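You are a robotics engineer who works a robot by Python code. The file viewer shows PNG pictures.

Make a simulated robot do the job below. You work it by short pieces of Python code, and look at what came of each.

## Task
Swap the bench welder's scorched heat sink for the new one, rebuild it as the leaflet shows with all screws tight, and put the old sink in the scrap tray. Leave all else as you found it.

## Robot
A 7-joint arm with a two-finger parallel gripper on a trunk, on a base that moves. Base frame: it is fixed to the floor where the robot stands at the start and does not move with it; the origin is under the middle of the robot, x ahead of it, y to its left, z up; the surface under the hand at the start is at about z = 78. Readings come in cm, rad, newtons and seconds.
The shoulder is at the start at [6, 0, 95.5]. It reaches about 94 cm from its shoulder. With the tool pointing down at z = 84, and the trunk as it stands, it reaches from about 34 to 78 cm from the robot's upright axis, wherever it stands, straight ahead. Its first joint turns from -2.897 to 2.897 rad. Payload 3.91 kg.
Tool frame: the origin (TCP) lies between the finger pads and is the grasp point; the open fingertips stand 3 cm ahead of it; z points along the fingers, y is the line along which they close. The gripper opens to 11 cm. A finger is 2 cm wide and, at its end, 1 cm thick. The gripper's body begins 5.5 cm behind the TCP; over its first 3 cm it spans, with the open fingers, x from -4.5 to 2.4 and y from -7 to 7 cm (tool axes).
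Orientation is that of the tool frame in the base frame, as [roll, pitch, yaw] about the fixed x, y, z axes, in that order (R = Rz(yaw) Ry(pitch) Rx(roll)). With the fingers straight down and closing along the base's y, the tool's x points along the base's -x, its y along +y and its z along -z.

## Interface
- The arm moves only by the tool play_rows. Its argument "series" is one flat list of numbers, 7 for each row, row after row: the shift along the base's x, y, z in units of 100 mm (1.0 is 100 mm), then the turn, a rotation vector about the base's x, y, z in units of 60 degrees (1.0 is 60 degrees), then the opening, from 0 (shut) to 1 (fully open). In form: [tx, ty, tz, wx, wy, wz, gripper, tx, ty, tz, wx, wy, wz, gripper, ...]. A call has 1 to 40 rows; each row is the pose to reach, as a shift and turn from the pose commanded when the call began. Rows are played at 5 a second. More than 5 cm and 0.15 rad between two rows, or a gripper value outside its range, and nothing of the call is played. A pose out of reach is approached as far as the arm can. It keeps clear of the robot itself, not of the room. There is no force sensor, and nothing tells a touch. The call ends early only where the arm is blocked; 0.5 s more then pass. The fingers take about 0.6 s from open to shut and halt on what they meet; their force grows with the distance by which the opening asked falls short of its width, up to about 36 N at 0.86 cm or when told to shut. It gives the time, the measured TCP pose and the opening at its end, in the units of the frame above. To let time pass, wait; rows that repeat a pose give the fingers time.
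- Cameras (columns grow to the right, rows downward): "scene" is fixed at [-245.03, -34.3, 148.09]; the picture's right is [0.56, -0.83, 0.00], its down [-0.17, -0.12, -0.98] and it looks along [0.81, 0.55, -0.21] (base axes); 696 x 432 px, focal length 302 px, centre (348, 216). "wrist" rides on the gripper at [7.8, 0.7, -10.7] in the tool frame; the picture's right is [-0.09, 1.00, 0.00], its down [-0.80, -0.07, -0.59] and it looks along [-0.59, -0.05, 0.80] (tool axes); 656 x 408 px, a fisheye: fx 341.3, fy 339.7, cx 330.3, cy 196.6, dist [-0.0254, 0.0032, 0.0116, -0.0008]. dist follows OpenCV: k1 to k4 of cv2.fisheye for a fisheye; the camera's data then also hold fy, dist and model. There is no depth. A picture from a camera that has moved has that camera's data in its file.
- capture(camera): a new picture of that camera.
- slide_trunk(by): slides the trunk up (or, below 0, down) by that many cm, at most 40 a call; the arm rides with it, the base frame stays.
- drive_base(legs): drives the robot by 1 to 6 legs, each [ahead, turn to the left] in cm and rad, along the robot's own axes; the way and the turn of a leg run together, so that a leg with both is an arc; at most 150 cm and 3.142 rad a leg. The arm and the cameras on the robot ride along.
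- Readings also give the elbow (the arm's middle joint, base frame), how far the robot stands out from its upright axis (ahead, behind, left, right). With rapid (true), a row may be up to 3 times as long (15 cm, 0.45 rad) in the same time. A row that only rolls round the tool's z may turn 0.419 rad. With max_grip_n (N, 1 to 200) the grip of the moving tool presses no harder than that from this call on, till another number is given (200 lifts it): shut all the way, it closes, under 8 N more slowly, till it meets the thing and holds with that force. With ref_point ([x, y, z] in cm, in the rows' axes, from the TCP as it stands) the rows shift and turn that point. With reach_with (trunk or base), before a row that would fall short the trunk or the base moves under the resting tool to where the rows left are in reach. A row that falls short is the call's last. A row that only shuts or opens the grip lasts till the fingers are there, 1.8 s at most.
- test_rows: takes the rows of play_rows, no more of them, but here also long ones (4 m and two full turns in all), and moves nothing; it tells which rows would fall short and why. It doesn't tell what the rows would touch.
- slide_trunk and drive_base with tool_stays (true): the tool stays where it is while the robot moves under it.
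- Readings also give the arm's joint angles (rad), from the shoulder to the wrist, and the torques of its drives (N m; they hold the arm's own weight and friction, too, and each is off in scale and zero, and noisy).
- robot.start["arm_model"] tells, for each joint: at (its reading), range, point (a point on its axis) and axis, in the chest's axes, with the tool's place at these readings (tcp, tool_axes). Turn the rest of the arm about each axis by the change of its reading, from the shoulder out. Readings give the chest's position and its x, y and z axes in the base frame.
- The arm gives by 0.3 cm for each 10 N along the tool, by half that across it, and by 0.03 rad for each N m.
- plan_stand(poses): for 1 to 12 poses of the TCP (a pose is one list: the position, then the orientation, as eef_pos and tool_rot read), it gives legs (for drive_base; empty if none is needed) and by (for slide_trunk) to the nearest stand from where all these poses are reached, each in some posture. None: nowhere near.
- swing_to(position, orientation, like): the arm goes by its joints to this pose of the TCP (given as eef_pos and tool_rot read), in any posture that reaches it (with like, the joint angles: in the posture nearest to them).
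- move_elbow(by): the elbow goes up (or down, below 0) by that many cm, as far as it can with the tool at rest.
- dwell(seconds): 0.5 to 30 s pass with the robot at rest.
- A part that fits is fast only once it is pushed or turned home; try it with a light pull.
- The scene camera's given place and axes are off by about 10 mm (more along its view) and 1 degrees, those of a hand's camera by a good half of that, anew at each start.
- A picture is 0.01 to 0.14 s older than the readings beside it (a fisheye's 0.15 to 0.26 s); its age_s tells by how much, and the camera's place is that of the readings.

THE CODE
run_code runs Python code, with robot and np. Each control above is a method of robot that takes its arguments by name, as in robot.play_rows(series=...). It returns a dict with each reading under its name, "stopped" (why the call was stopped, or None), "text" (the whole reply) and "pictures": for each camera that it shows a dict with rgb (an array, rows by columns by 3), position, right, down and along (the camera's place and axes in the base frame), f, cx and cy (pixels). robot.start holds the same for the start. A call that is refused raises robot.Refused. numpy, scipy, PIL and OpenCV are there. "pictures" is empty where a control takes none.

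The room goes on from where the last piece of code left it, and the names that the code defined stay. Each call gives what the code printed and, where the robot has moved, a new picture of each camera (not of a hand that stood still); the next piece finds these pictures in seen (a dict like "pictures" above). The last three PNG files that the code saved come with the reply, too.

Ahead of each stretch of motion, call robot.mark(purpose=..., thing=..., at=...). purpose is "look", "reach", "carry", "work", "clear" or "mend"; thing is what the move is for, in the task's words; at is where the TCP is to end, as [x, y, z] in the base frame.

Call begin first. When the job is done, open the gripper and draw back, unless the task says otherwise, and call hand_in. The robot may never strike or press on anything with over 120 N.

Request:
begin()

```text
The code runs in /workdir/runs/start0.
clock: 0.0
eef_pos: [40.19, -9.13, 112.19]
tool_rot: [3.141, 0.0, 3.141]
gripper_width: 11.01
joint angles: [0.192, -0.094, -0.065, 1.803, -0.007, 1.435, -0.255]
joint torques: [0.27, -8.36, 0.71, -7.16, -0.02, 0.05, -0.01]
elbow: [6.34, -0.17, 133.58]
trunk travel left (down, up): [-40.0, 21.0]
robot x, y, heading: [-0.14, 0.06, 0.002]
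stands out: [44.9, 25.0, 25.8, 25.8]
chest position: [0.04, 0.06, 95.47]
chest axes: [[1.0, 0.0, 0.0], [0.0, 1.0, -0.0001], [0.0, 0.0001, 1.0]]
at 0 s; pictures: scene, wrist
```

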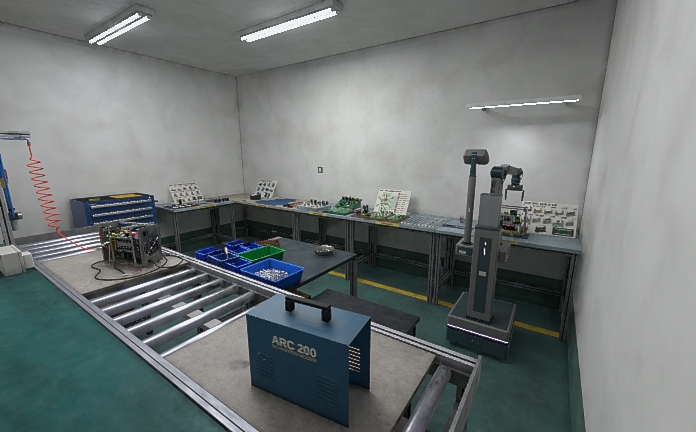

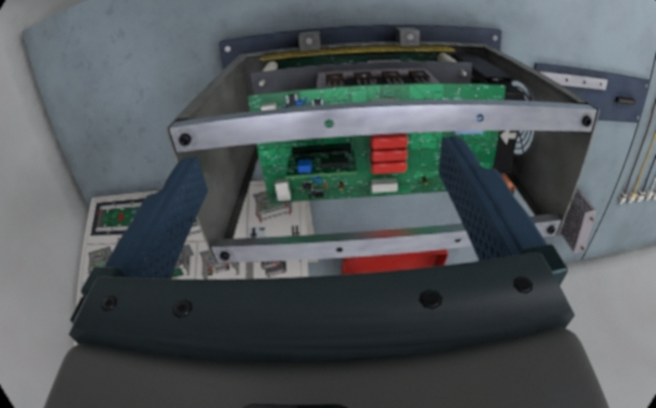

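```python
from PIL import Image
import cv2, os, json
print(robot.start.keys())
for k,v in robot.start.items():
    if k not in ('pictures','text'): print(k, v)
p=robot.start['pictures']
for k,v in p.items():
    print(k,{a:b for a,b in v.items() if a!='rgb'})
def up(img,box,s,name):
    x0,y0,x1,y1=box
    im=Image.fromarray(img[y0:y1,x0:x1]).resize((int((x1-x0)*s),int((y1-y0)*s)),Image.LANCZOS); im.save(name)
up(p['scene']['rgb'],(440,140,610,290),6,'a.png')
up(p['wrist']['rgb'],(0,0,656,408),2.4,'b.png')
```

```text
dict_keys(['stopped', 'text', 'clock', 'eef_pos', 'tool_rot', 'gripper_width', 'joint angles', 'joint torques', 'elbow', 'trunk travel left (down, up)', 'robot x, y, heading', 'stands out', 'chest position', 'chest axes', 'pictures', 'arm_model'])
stopped None
clock 0.0
eef_pos [40.19, -9.13, 112.19]
tool_rot [3.141, 0.0, 3.141]
gripper_width 11.01
joint angles [0.192, -0.094, -0.065, 1.803, -0.007, 1.435, -0.255]
joint torques [0.27, -8.36, 0.71, -7.16, -0.02, 0.05, -0.01]
elbow [6.34, -0.17, 133.58]
trunk travel left (down, up) [-40.0, 21.0]
robot x, y, heading [-0.14, 0.06, 0.002]
stands out [44.9, 25.0, 25.8, 25.8]
chest position [0.04, 0.06, 95.47]
chest axes [[1.0, 0.0, 0.0], [0.0, 1.0, -0.0001], [0.0, 0.0001, 1.0]]
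arm_model {'at': [0.19268, -0.09495, -0.06388, 1.80258, -0.00611, 1.43379, -0.25552], 'range': [[-2.86234, 2.86234], [-1.46608, 2.05949], [-2.56563, 2.56563], [0.03491, 2.56563], [-2.86234, 2.86234], [-2.00713, 2.00713], [-3.00197, 3.00197]], 'point': [[6.0, 0.0, -15.99], [6.0, -0.01, 0.01], [4.94, 0.2, 11.36], [6.1, -0.27, 38.19], [17.33, -3.23, 40.41], [40.14, -9.19, 37.16], [40.14, -9.19, 30.16]], 'axis': [[0.0, 0.0001, -1.0], [0.1915, 0.9815, 0.0001], [-0.093, 0.0181, 0.9955], [0.2535, 0.9673, 0.0061], [0.9585, -0.2503, -0.1366], [0.2527, 0.9675, 0.0], [0.0, 0.0, -1.0]], 'slides': [False, False, False, False, False, False, False], 'tcp': [40.14, -9.19, 16.66], 'tool_axes': [[-1.0, 0.0, 0.0], [0.0, 1.0, 0.0], [0.0, 0.0, -1.0]]}
scene {'position': array([-245.03,  -34.3 ,  148.09]), 'right': array([ 0.5579, -0.8299,  0.    ]), 'down': array([-0.1725, -0.116 , -0.9782]), 'along': array([ 0.8118,  0.5457, -0.2079]), 'f': 302.0, 'cx': 348.0, 'cy': 216.0, 'age_s': 0.125}
wrist {'position': array([ 32.34,  -8.46, 122.88]), 'right': array([ 0.0883,  0.9961, -0.001 ]), 'down': array([ 0.8005, -0.0703,  0.5952]), 'along': array([ 0.5927, -0.0534, -0.8036]), 'f': 341.3, 'cx': 330.3, 'cy': 196.6, 'fy': 339.7, 'dist': array([-0.0254,  0.0032,  0.0116, -0.0008]), 'model': 'fisheye', 'age_s': 0.217}
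at 0 s; pictures: a.png, b.png
```

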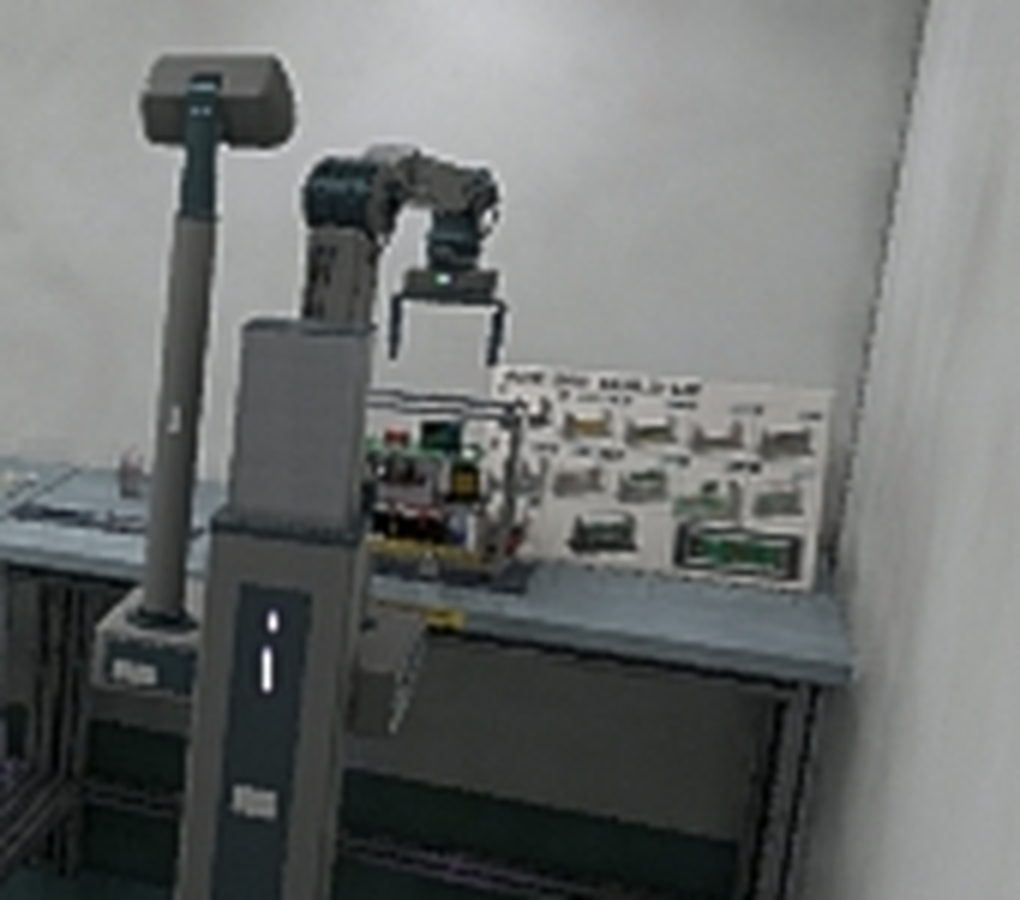

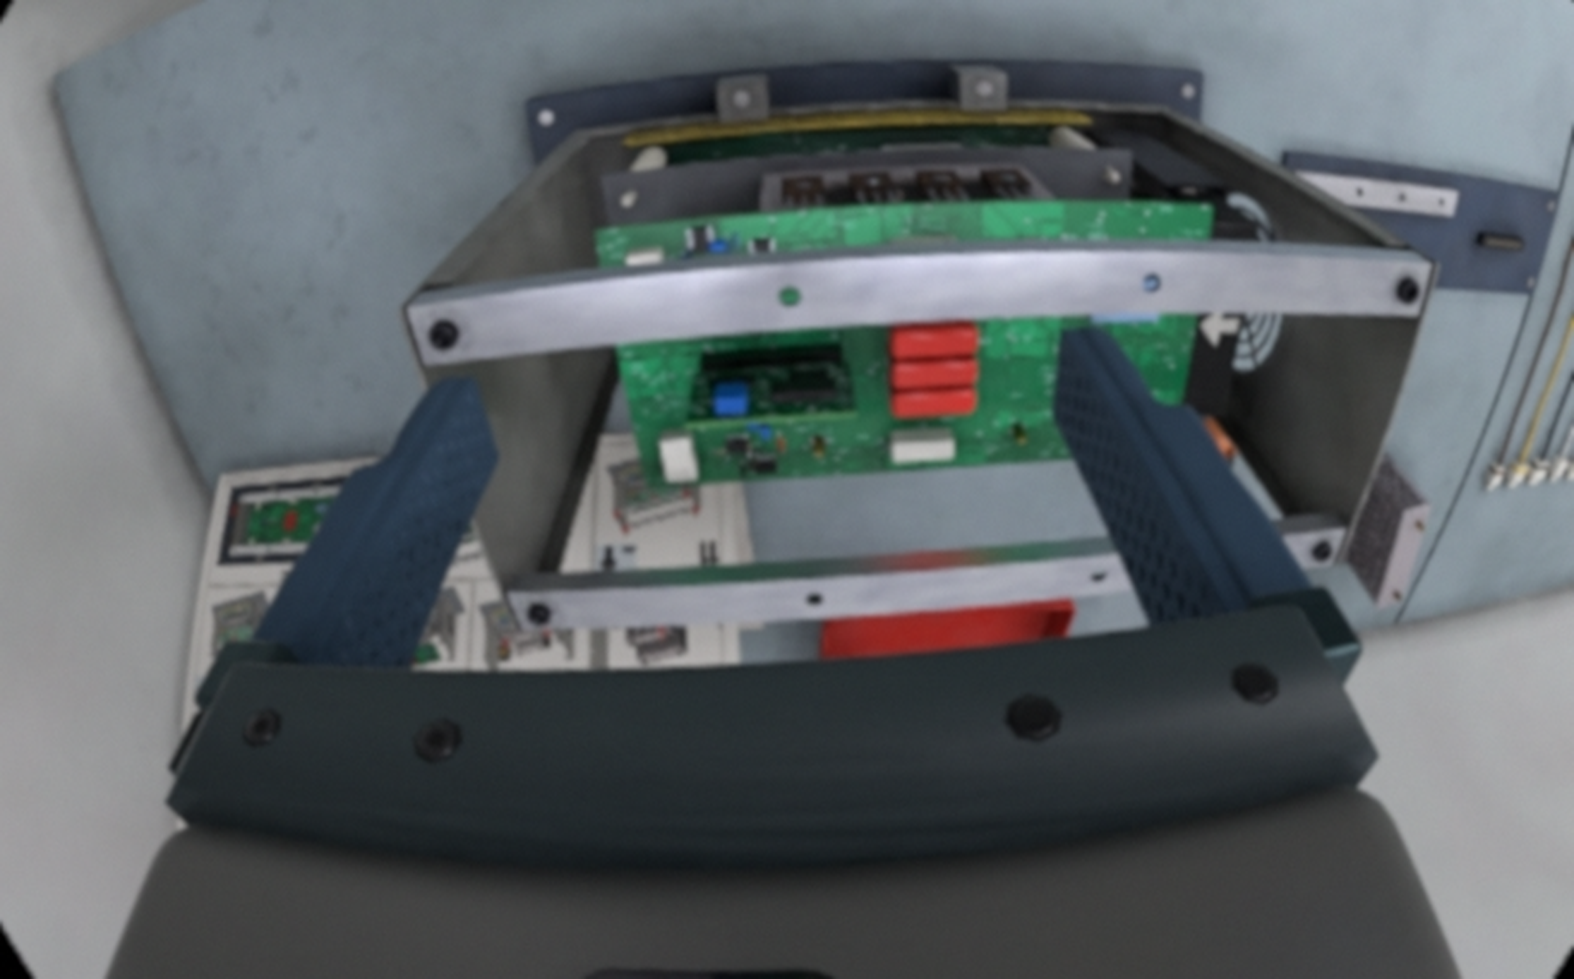

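```python
from scipy.spatial.transform import Rotation as Rot
import pickle
np.set_printoptions(precision=3,suppress=True,linewidth=160)
def camR(c): return np.array([c['right'],c['down'],c['along']]).T
def ray(c,u,v):
    if c.get('model')=='fisheye':
        x=(u-c['cx'])/c['f']; y=(v-c['cy'])/c['fy']; td=np.hypot(x,y); t=td; k=c['dist']
        for i in range(20):
            t=td/(1+k[0]*t**2+k[1]*t**4+k[2]*t**6+k[3]*t**8)
        d=np.array([x/max(td,1e-9)*np.sin(t),y/max(td,1e-9)*np.sin(t),np.cos(t)])
    else:
        d=np.array([(u-c['cx'])/c['f'],(v-c['cy'])/c['f'],1]); d/=np.linalg.norm(d)
    return camR(c)@d
def proj(c,P):
    P=np.asarray(P,float); q=(P-c['position'])@camR(c)
    if c.get('model')=='fisheye':
        r=np.hypot(q[...,0],q[...,1]); t=np.arctan2(r,q[...,2]); k=c['dist']
        td=t*(1+k[0]*t**2+k[1]*t**4+k[2]*t**6+k[3]*t**8); r=np.maximum(r,1e-9)
        return np.stack([c['cx']+c['f']*td*q[...,0]/r,c['cy']+c['fy']*td*q[...,1]/r],-1)
    return np.stack([c['cx']+c['f']*q[...,0]/q[...,2],c['cy']+c['f']*q[...,1]/q[...,2]],-1)
def onz(c,u,v,z):
    d=ray(c,u,v); return c['position']+d*(z-c['position'][2])/d[2]
def tri(obs):
    A=np.zeros((3,3));b=np.zeros(3)
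    for c,u,v in obs:
        d=ray(c,u,v);M=np.eye(3)-np.outer(d,d);A+=M;b+=M@c['position']
    P=np.linalg.solve(A,b)
    return P,[np.round(proj(c,P)-[u,v],1) for c,u,v in obs]
w0=p['wrist'];s0=p['scene']
for n,uv in dict(leafBL=(91,197),leafBR=(309,182),fix1=(220,41),fix2=(500,30),tablecorner=(23,32),pad=(535,63),pad2=(648,80),newsink=(578,250),tray=(445,250),tray2=(343,260)).items():
    print(n,onz(w0,*uv,78))
print(tri([(w0,91,197),(s0,575,238)]))
for uv in [(185,140),(586,120),(225,255),(550,229)]:
    print([onz(w0,*uv,z) for z in (103,105,107)])
```

```text
leafBL [ 61.341 -59.238  78.   ]
leafBR [ 62.256 -14.558  78.   ]
fix1 [ 38.236 -23.84   78.   ]
fix2 [38.807 14.476 78.   ]
tablecorner [ 26.214 -60.155  78.   ]
pad [43.387 21.042 78.   ]
pad2 [43.8   49.278 78.   ]
newsink [86.668 46.529 78.   ]
tray [80.458  9.818 78.   ]
tray2 [ 80.877 -10.352  78.   ]
(array([ 60.062, -56.585,  79.009]), [array([ 3.8, -3.2]), array([ 1.1, -0.8])])
[array([ 41.241, -19.372, 103.   ]), array([ 40.345, -18.274, 105.   ]), array([ 39.45 , -17.176, 107.   ])]
[array([ 41.375,  10.505, 103.   ]), array([ 40.466,   8.597, 105.   ]), array([ 39.557,   6.689, 107.   ])]
[array([ 52.568, -19.539, 103.   ]), array([ 50.533, -18.424, 105.   ]), array([ 48.498, -17.309, 107.   ])]
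[array([ 52.583,  10.382, 103.   ]), array([ 50.547,   8.486, 105.   ]), array([ 48.51 ,   6.591, 107.   ])]
at 0 s; pictures: none, as the robot has not moved
```

```python
from scipy.spatial.transform import Slerp
R0=np.array([[-1,0,0],[0,1,0],[0,0,-1.]])
def RR(yaw=0,pitch=0,roll=0):
    # yaw about base z (deg); pitch>0 points fingers forward (+x before yaw); roll about x
    return Rot.from_euler('z',yaw,degrees=True).as_matrix()@Rot.from_euler('y',-pitch,degrees=True).as_matrix()@Rot.from_euler('x',roll,degrees=True).as_matrix()@R0
S=dict(p=np.array(robot.start['eef_pos'],float),R=R0.copy(),g=1.0,last=robot.start)
LOG=[]
def measR(r): return Rot.from_euler('xyz',r['tool_rot']).as_matrix()
def mkrows(poses):
    out=[]
    for P,R,g in poses:
        out+=list((np.asarray(P)-S['p'])/10)+list(Rot.from_matrix(R@S['R'].T).as_rotvec()/np.radians(60))+[float(np.clip(g,0,1))]
    return [float(x) for x in out]
def play(poses,quiet=False,**kw):
    r=None
    for i in range(0,len(poses),40):
        ch=poses[i:i+40]
        r=robot.play_rows(series=mkrows(ch),**kw)
        S['last']=r
        S['p']=np.array(ch[-1][0],float);S['R']=ch[-1][1].copy();S['g']=ch[-1][2]
        LOG.append({k:v for k,v in r.items() if k!='pictures'})
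        if r['stopped']:
            print('STOPPED',r['stopped']);print(r['text'])
            S['p']=np.array(r['eef_pos'],float);S['R']=measR(r)
            break
    if not quiet: rep(r)
    return r
def rep(r):
    e=Rot.from_matrix(measR(r)@S['R'].T).as_rotvec()
    print('t',r['clock'],'pos',r['eef_pos'],'err',np.array(r['eef_pos'])-S['p'],'roterr',e,'w',r['gripper_width'],'\n q',r['joint angles'],'tau',r['joint torques'])
def path(wps,v=3.5,w=0.12,start=None,ease=True):
    # wps: list of (P,R,g[,v]); None keeps the value
    P0,Ra,g0=start if start is not None else (S['p'],S['R'],S['g'])
    out=[]
    for wp in wps:
        P,R,g=wp[:3]; vv=wp[3] if len(wp)>3 else v
        P=P0 if P is None else np.array(P,float); R=Ra if R is None else R; g=g0 if g is None else g
        rv=Rot.from_matrix(R@Ra.T).as_rotvec()
        n=max(1,int(np.ceil(max(np.linalg.norm(P-P0)/vv,np.linalg.norm(rv)/w)-1e-6)))
        for i in range(1,n+1):
            s=i/n
            out.append((P0+(P-P0)*s,Rot.from_rotvec(rv*s).as_matrix()@Ra,g0+(g-g0)*s))
        P0,Ra,g0=P,R,g
    return out
def go(wps,v=3.5,w=0.12,**kw): return play(path(wps,v,w),**kw)
def test(wps):
    r=robot.test_rows(series=mkrows([(np.array(a,float),b,c) for a,b,c in wps])); print(r['text'])
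PICS={}
def snap(name,n=1,cam='wrist'):
    cs=[robot.capture(camera=cam) for i in range(n)]
    c=dict(cs[-1]['pictures'][cam])
    c['rgb']=np.mean([x['pictures'][cam]['rgb'].astype(float) for x in cs],0).round().astype(np.uint8)
    c['tcp']=np.array(cs[-1].get('eef_pos',S['last']['eef_pos']));c['R']=measR(cs[-1] if 'tool_rot' in cs[-1] else S['last'])
    c['w']=cs[-1].get('gripper_width')
    PICS[name]=c; pickle.dump(PICS,open('pics.pkl','wb')); return c
def plane(c,O,U,V,W,H,s):
    # picture of the plane: O top left, U right, V down, W x H cm, s px/cm
    a,b=np.meshgrid((np.arange(int(W*s))+.5)/s,(np.arange(int(H*s))+.5)/s)
    P=np.array(O)+a[...,None]*np.array(U)+b[...,None]*np.array(V)
    uv=proj(c,P).astype(np.float32)
    return cv2.remap(c['rgb'],uv[...,0],uv[...,1],cv2.INTER_CUBIC)
def save(img,name): Image.fromarray(img).save(name)
robot.mark(purpose='look',thing='leaflet',at=[50,-37,110])
go([([44,-24,114],RR(0,16),1),([50,-37,110],RR(0,32),1)])
c=snap('leaf1',4)
up(c['rgb'][::-1,::-1],(0,0,656,408),2.4,'a.png')
```

```text
t 2.5 pos [49.79, -37.02, 110.06] err [-0.21 -0.02  0.06] roterr [0.006 0.002 0.004] w 11.01 
 q [0.599, 0.307, -0.326, 1.48, 0.606, 1.077, -1.108] tau [-0.29, -15.99, -0.34, -7.38, 0.55, -0.31, -0.03]
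at 2 s; pictures: scene, wrist, a.png
```

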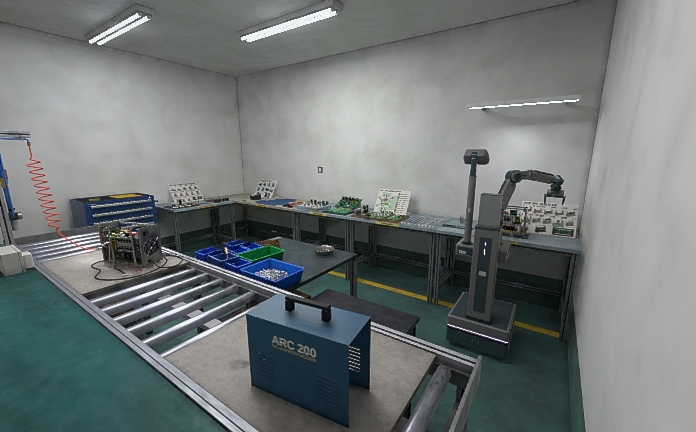

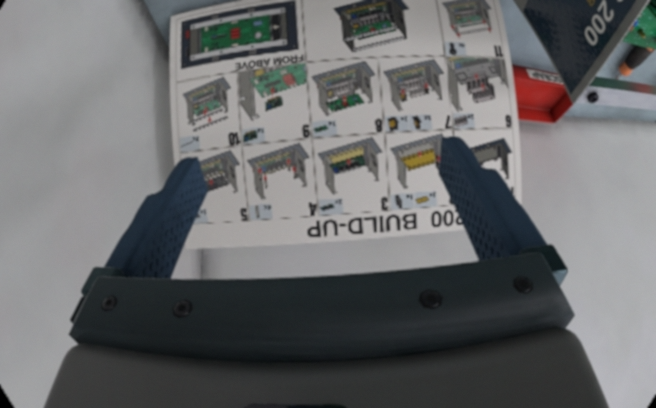

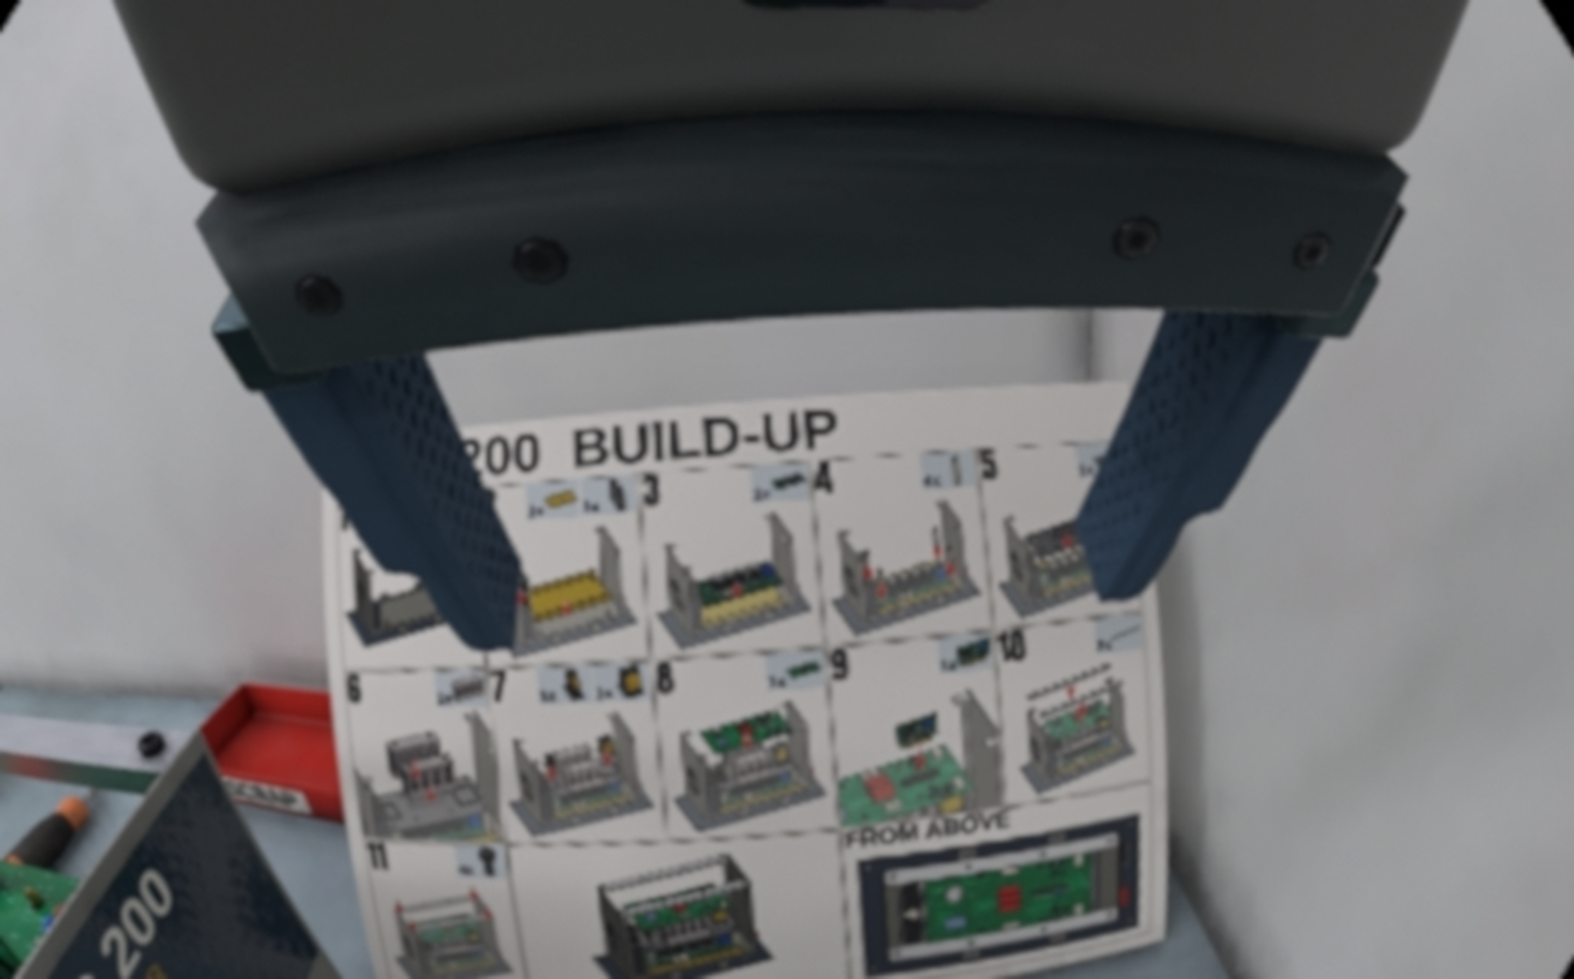

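```python
import time
c=snap('leaf1',12)
im=c['rgb'][::-1,::-1]
def sharp(im,s=1.3,a=1.2):
    f=im.astype(np.float32); return np.clip(f+a*(f-cv2.GaussianBlur(f,(0,0),s)),0,255).astype(np.uint8)
up(sharp(im),(135,260,345,408),7,'a.png')
up(sharp(im),(320,250,500,408),7,'b.png')
up(sharp(im),(180,170,480,290),5,'c.png')
print(S['last']['clock'], robot.capture(camera='wrist').keys())
```

```text
2.5 dict_keys(['stopped', 'text', 'taken', 'pictures'])
at 2 s; pictures: a.png, b.png, c.png
```

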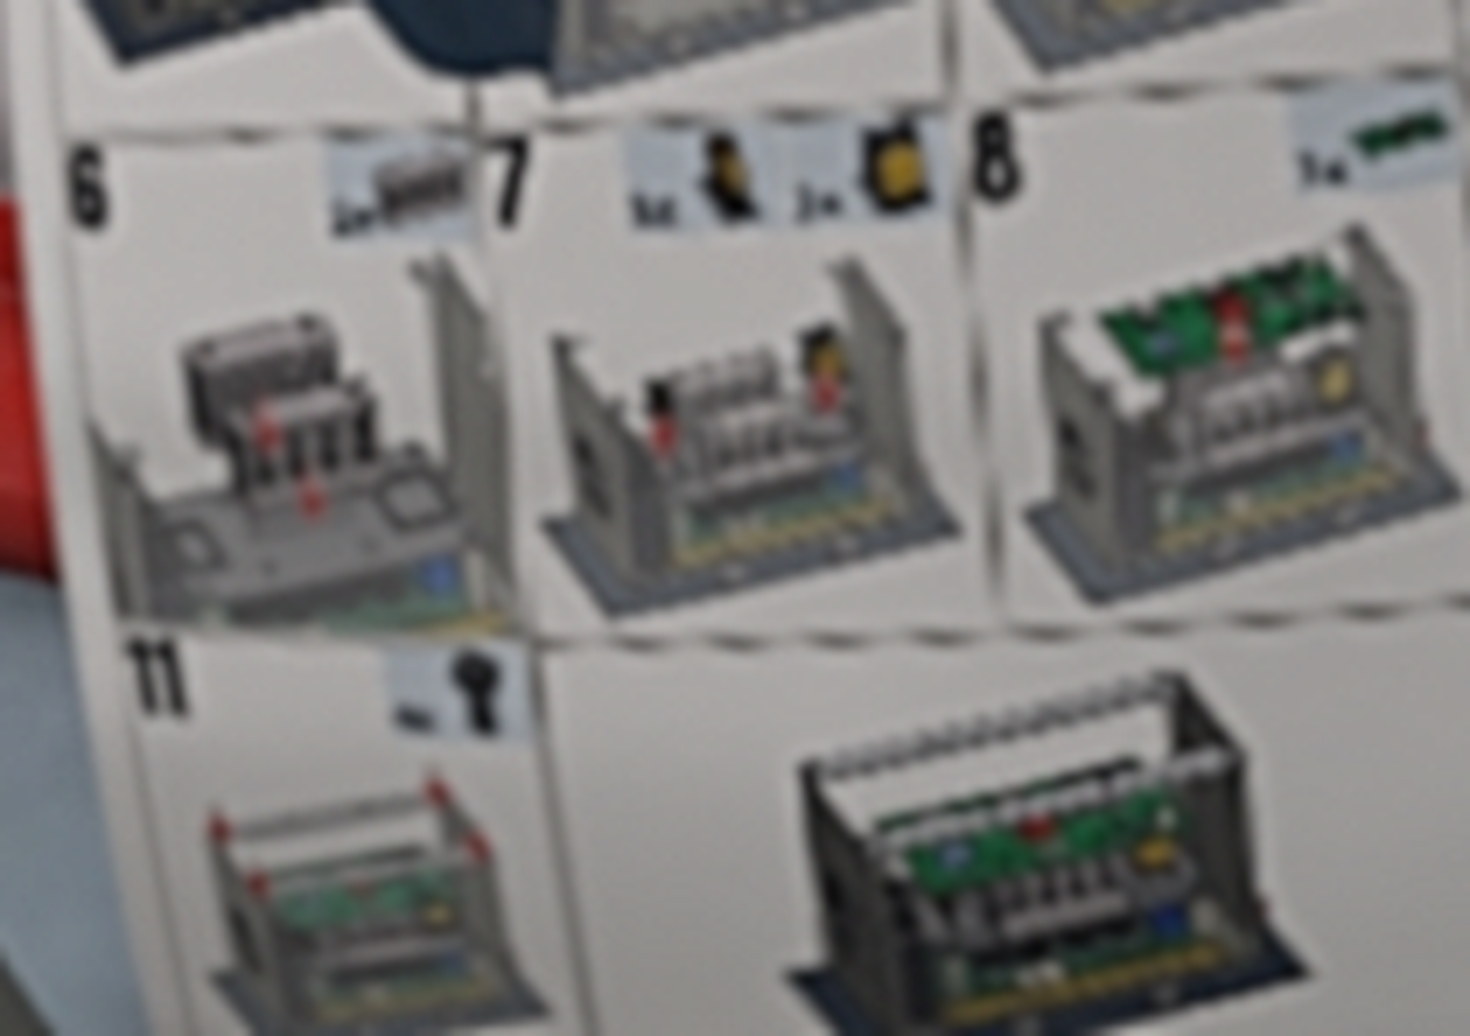

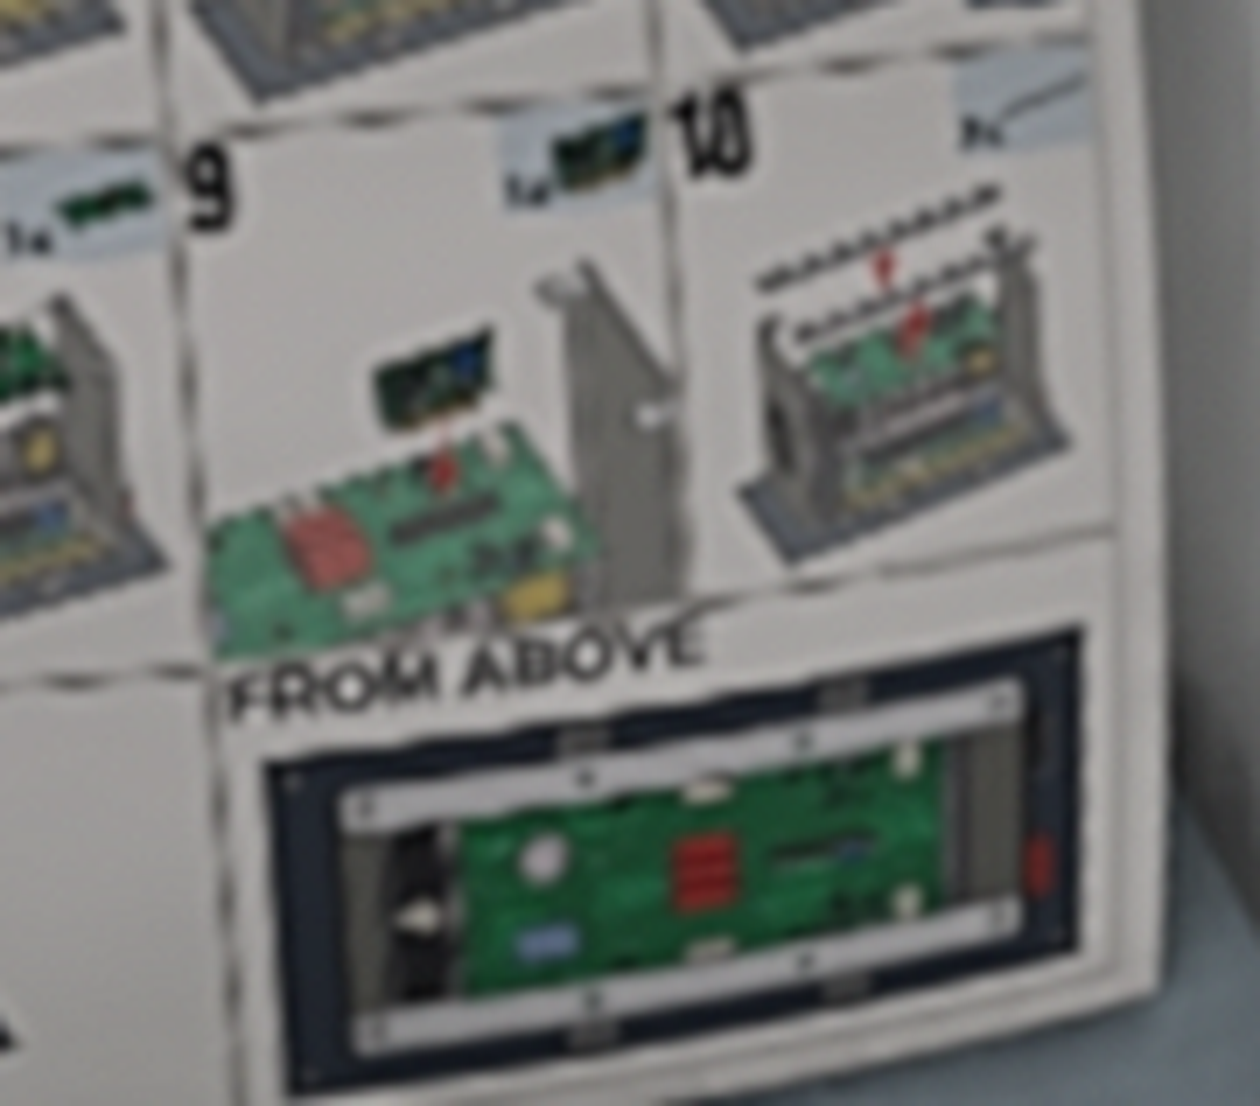

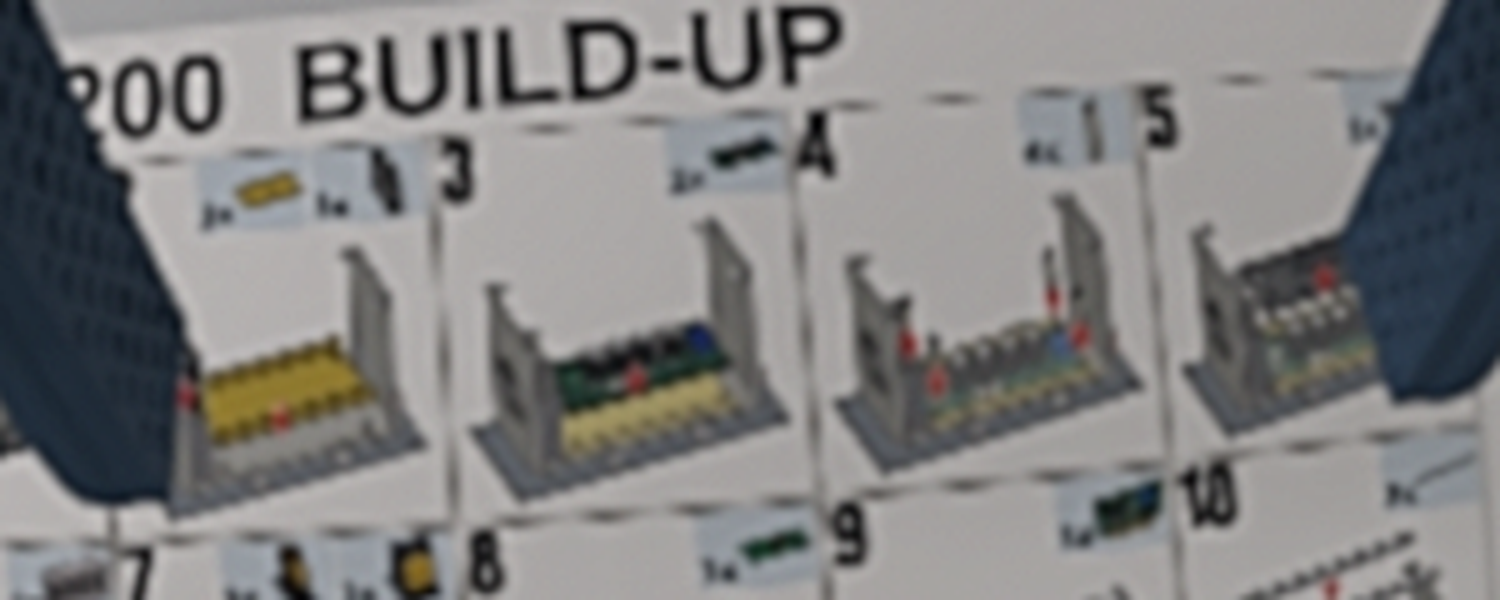

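```python
robot.mark(purpose='look',thing='welder, screwdriver and new heat sink',at=[52,18,116])
go([([50,-24,117],RR(0,22),1),([52,18,116],RR(0,5),1)])
c=snap('ov1',6)
up(sharp(c['rgb'][::-1,::-1]),(0,100,656,408),2.4,'a.png')
```

```text
t 6.6 pos [51.98, 18.16, 115.94] err [-0.02  0.16 -0.06] roterr [ 0.001 -0.003 -0.004] w 11.01 
 q [-0.271, 0.244, 0.155, 1.293, -0.075, 1.524, 0.422] tau [0.26, -15.07, 0.84, -6.88, 0.05, -0.12, -0.05]
at 7 s; pictures: scene, wrist, a.png
```

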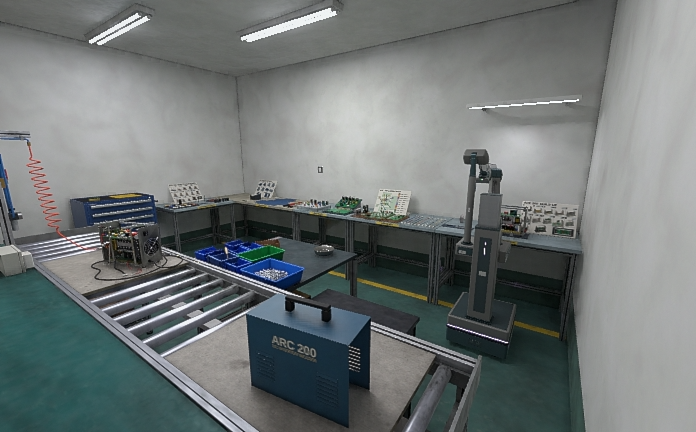

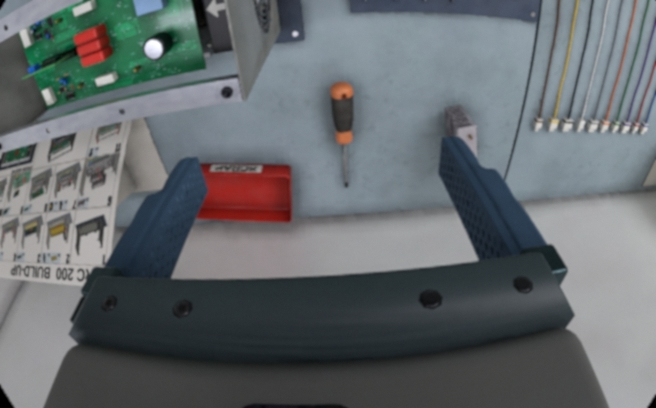

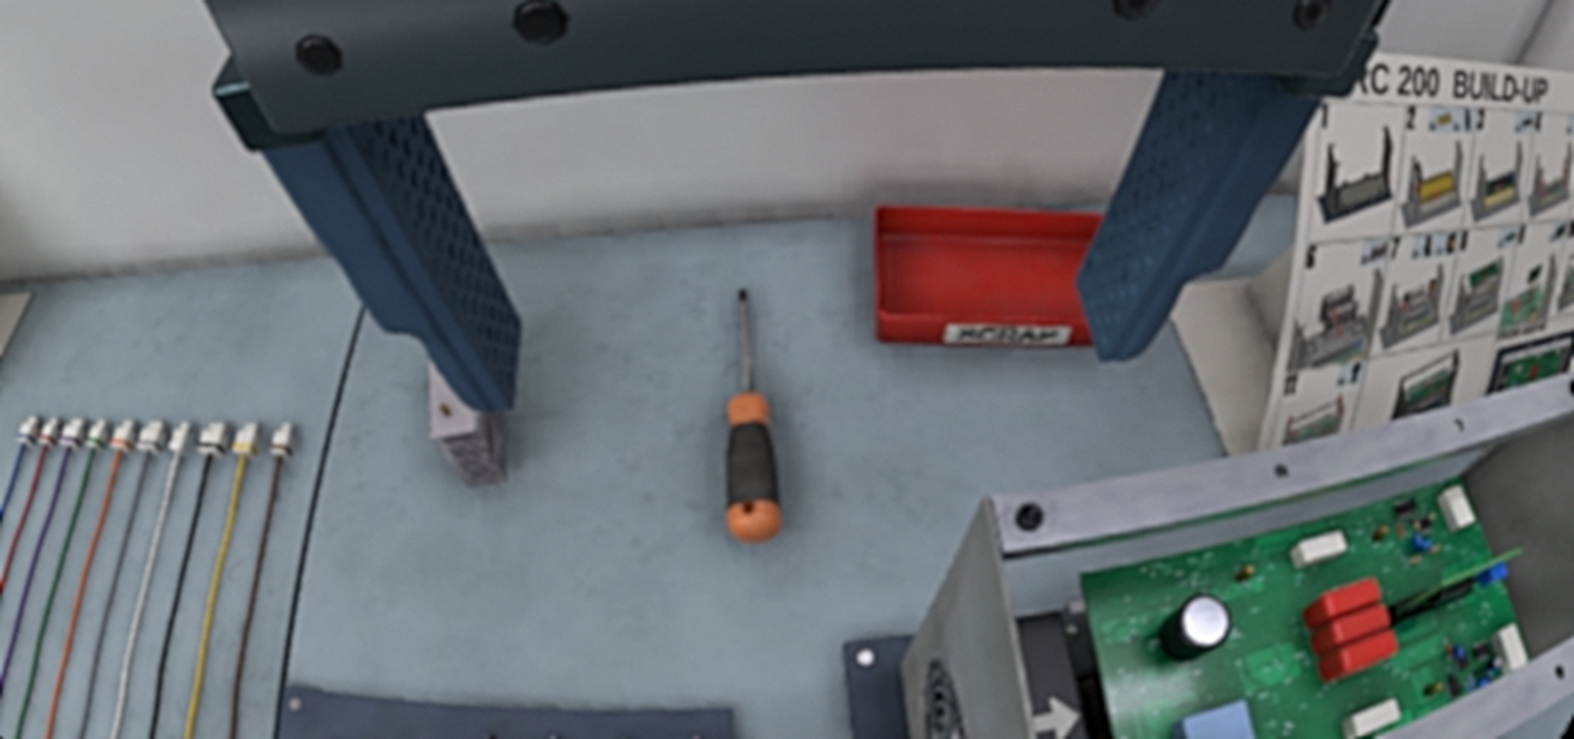

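```python
PICS['w0']=w0
ov1=PICS['ov1'];lf=PICS['leaf1']
def crop(c,u,v,r=30,s=10,sh=True):
    im=sharp(c['rgb']) if sh else c['rgb']
    M=np.array([[1/s,0,u-r+0.5/s],[0,1/s,v-r+0.5/s]])
    o=cv2.warpAffine(im,M,(int(2*r*s),int(2*r*s)),flags=cv2.INTER_CUBIC|cv2.WARP_INVERSE_MAP)
    st=10 if r>15 else 5
    for k in range(int(np.ceil((u-r)/st))*st,int(u+r)+1,st):
        X=int((k-u+r)*s);cv2.line(o,(X,0),(X,8),(255,255,0),1);cv2.putText(o,str(k),(X-12,20),0,0.4,(255,255,0),1)
    for k in range(int(np.ceil((v-r)/st))*st,int(v+r)+1,st):
        Y=int((k-v+r)*s);cv2.line(o,(0,Y),(8,Y),(255,255,0),1);cv2.putText(o,str(k),(10,Y+4),0,0.4,(255,255,0),1)
    return o
def sheet(ims,n,name):
    h=max(i.shape[0] for i in ims);w=max(i.shape[1] for i in ims);m=(len(ims)+n-1)//n
    o=np.zeros((h*m,w*n,3),np.uint8)
    for k,i in enumerate(ims): o[k//n*h:k//n*h+i.shape[0],k%n*w:k%n*w+i.shape[1]]=i
    save(o,name)
def top(c,z,x0,x1,y0,y1,s,grid=5,sh=True):
    # seen from above: up = +x, left = +y
    cc=dict(c); cc['rgb']=sharp(c['rgb']) if sh else c['rgb']
    o=plane(cc,[x1,y1,z],[0,-1,0],[-1,0,0],y1-y0,x1-x0,s).copy()
    for x in np.arange(np.ceil(x0/grid)*grid,x1+1e-6,grid):
        Y=int((x1-x)*s);cv2.line(o,(0,Y),(10,Y),(255,255,0),1);cv2.putText(o,'%g'%x,(12,Y+4),0,0.4,(255,255,0),1)
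        for y in np.arange(np.ceil(y0/grid)*grid,y1+1e-6,grid):
            cv2.circle(o,(int((y1-y)*s),Y),1,(255,255,0),-1)
    for y in np.arange(np.ceil(y0/grid)*grid,y1+1e-6,grid):
        X=int((y1-y)*s);cv2.line(o,(X,0),(X,10),(255,255,0),1);cv2.putText(o,'%g'%y,(X-8,22),0,0.4,(255,255,0),1)
    return o
print('screw FL',tri([(w0,550.5,229.5),(ov1,227,92.5)]))
print('screw FR',tri([(w0,224.5,255),(lf,592.5,97)]))
save(top(ov1,78,40,100,-20,60,16),'a.png')
save(top(w0,78,25,100,-20,60,16),'b.png')
sheet([crop(w0,185,140,20),crop(w0,586,120,20),crop(w0,225,255,20),crop(w0,550,229,20),crop(ov1,227,92,20),crop(lf,592,97,20),crop(ov1,345,180,20),crop(ov1,460,125,20),crop(w0,580,80,40,5)],3,'c.png')
```

```text
screw FL (array([ 52.481,  10.374, 103.107]), [array([ 0.3, -0.6]), array([-0.3,  0.7])])
screw FR (array([ 52.154, -19.374, 103.329]), [array([ 0. , -0.7]), array([-0. ,  0.8])])
at 7 s; pictures: a.png, b.png, c.png
```

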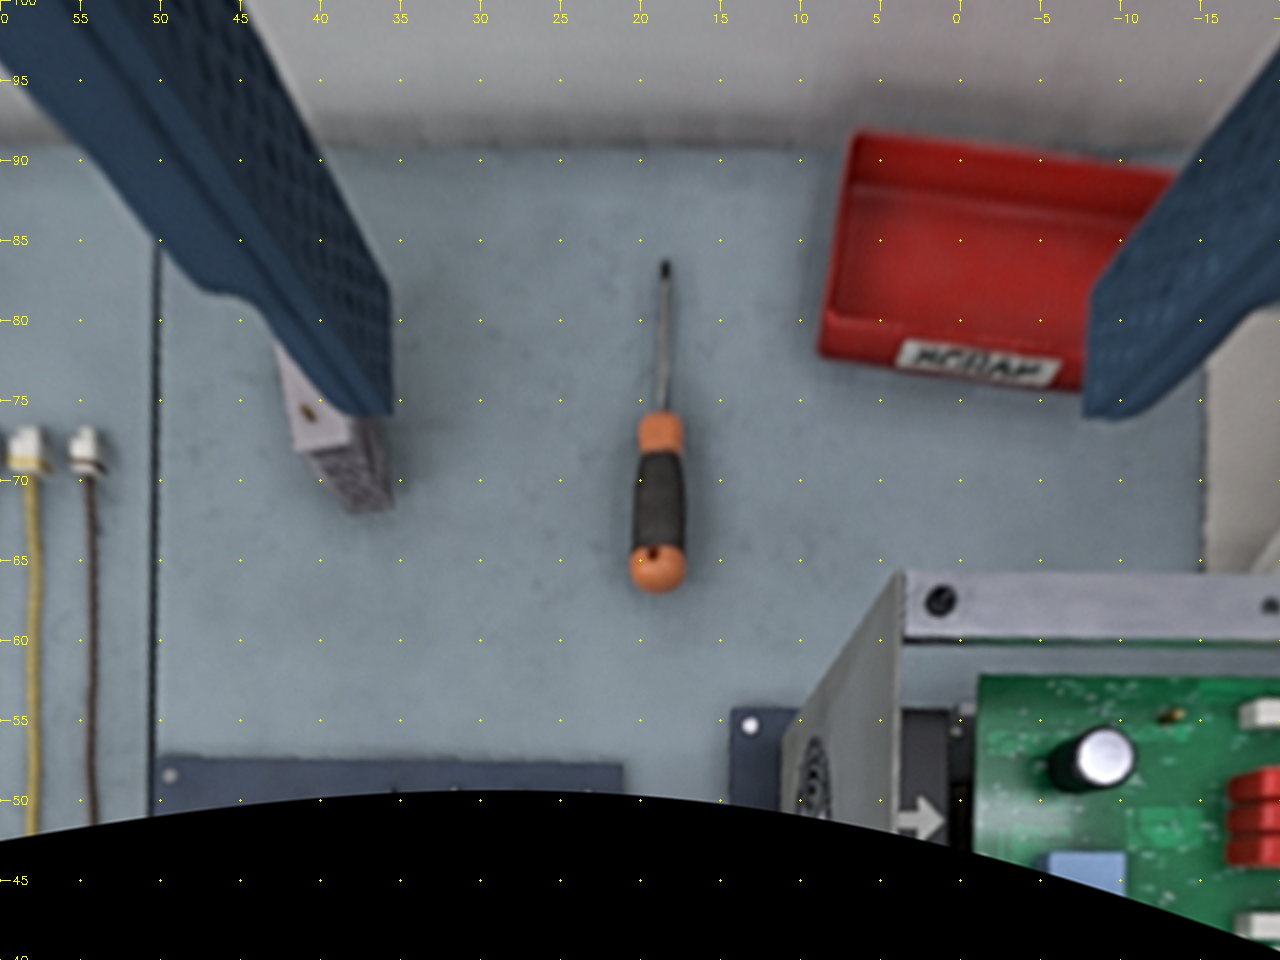

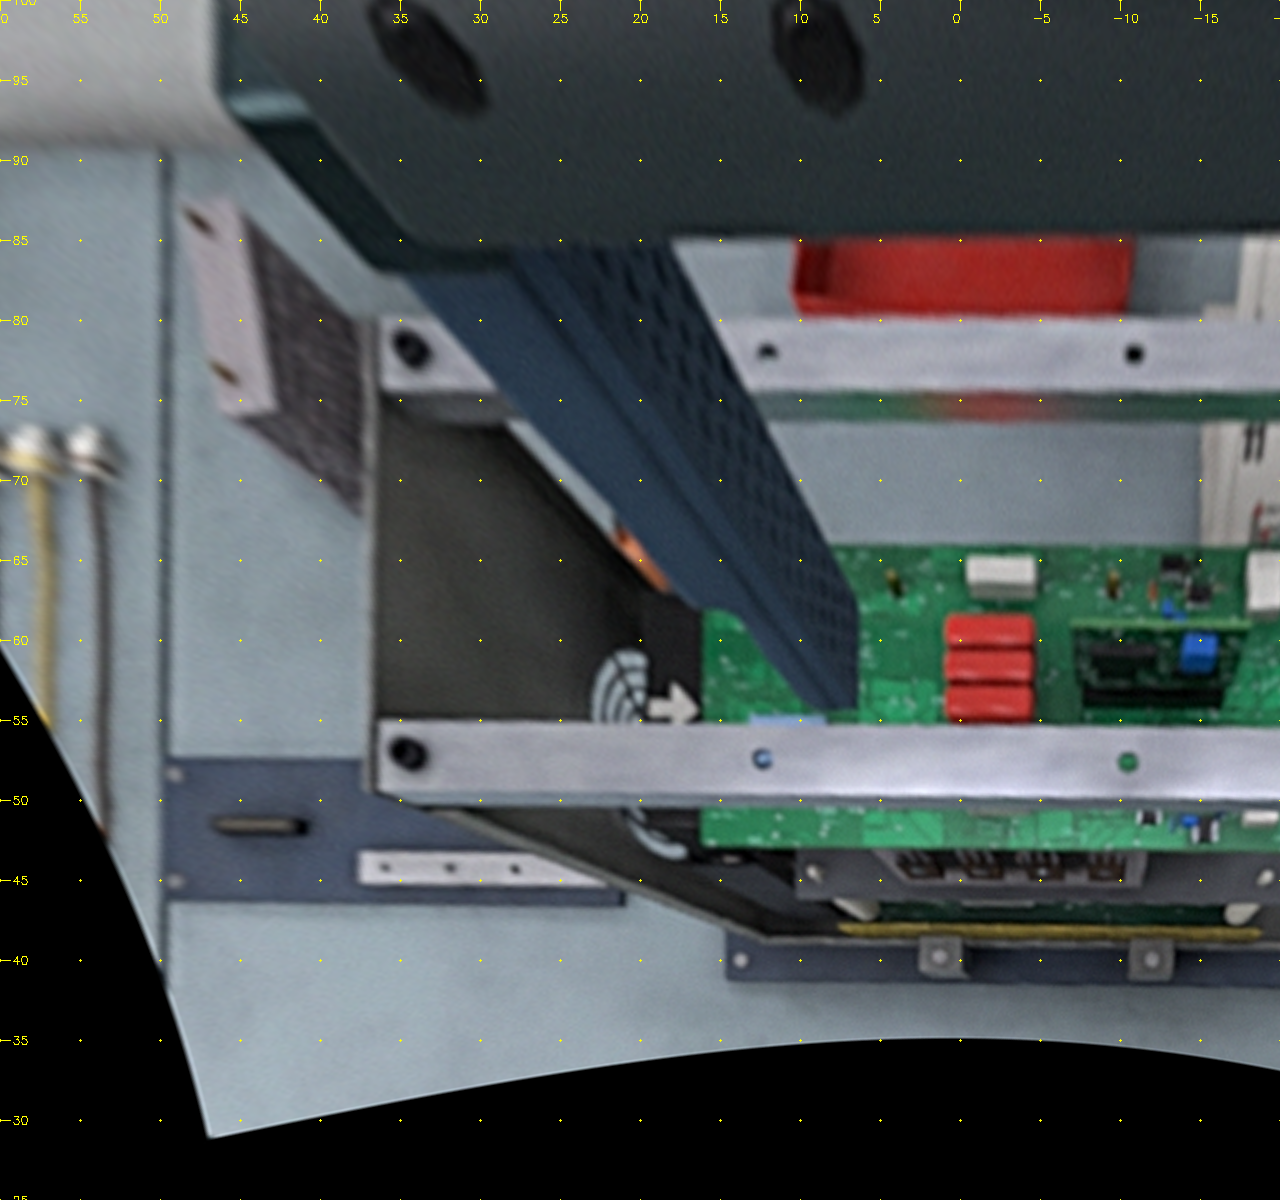

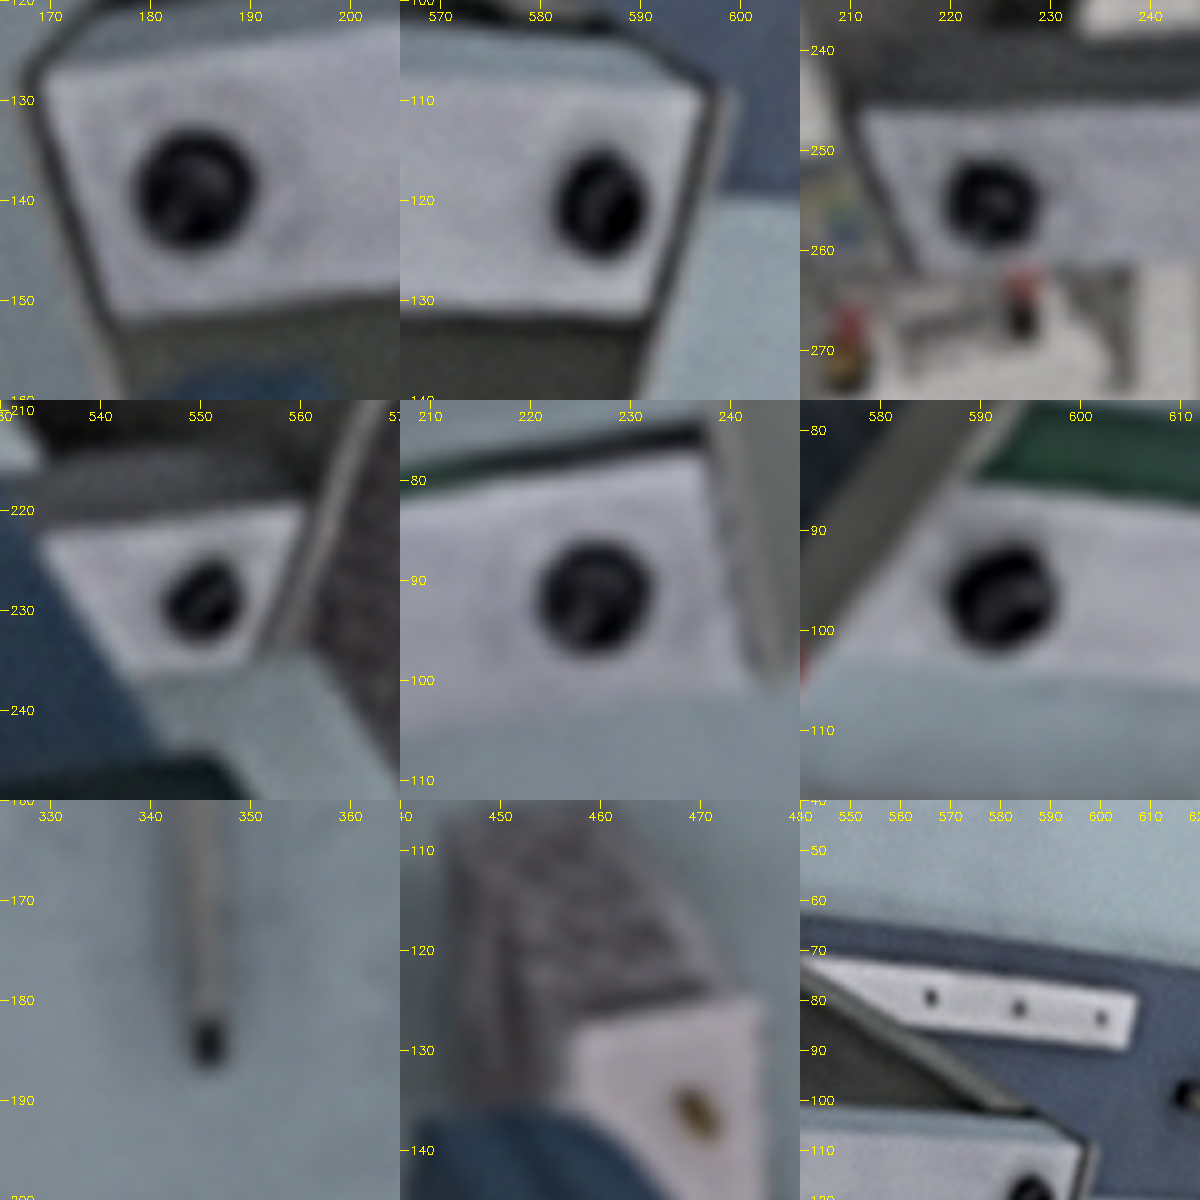

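```python
robot.mark(purpose='look',thing='screw rack and screwdriver stand',at=[46,33,96])
go([([48,29,108],RR(0,2),1),([46,33,96],RR(0,0),1)])
c=snap('pad1',6)
up(sharp(c['rgb'][::-1,::-1]),(0,100,656,408),2.4,'a.png')
```

```text
t 8.9 pos [45.71, 33.06, 95.92] err [-0.29  0.06 -0.08] roterr [ 0.003 -0.003 -0.003] w 11.01 
 q [-0.515, 0.419, 0.237, 1.632, -0.106, 1.098, 0.78] tau [-0.41, -16.27, 1.28, -6.9, -0.1, 0.09, 0.04]
at 9 s; pictures: scene, wrist, a.png
```

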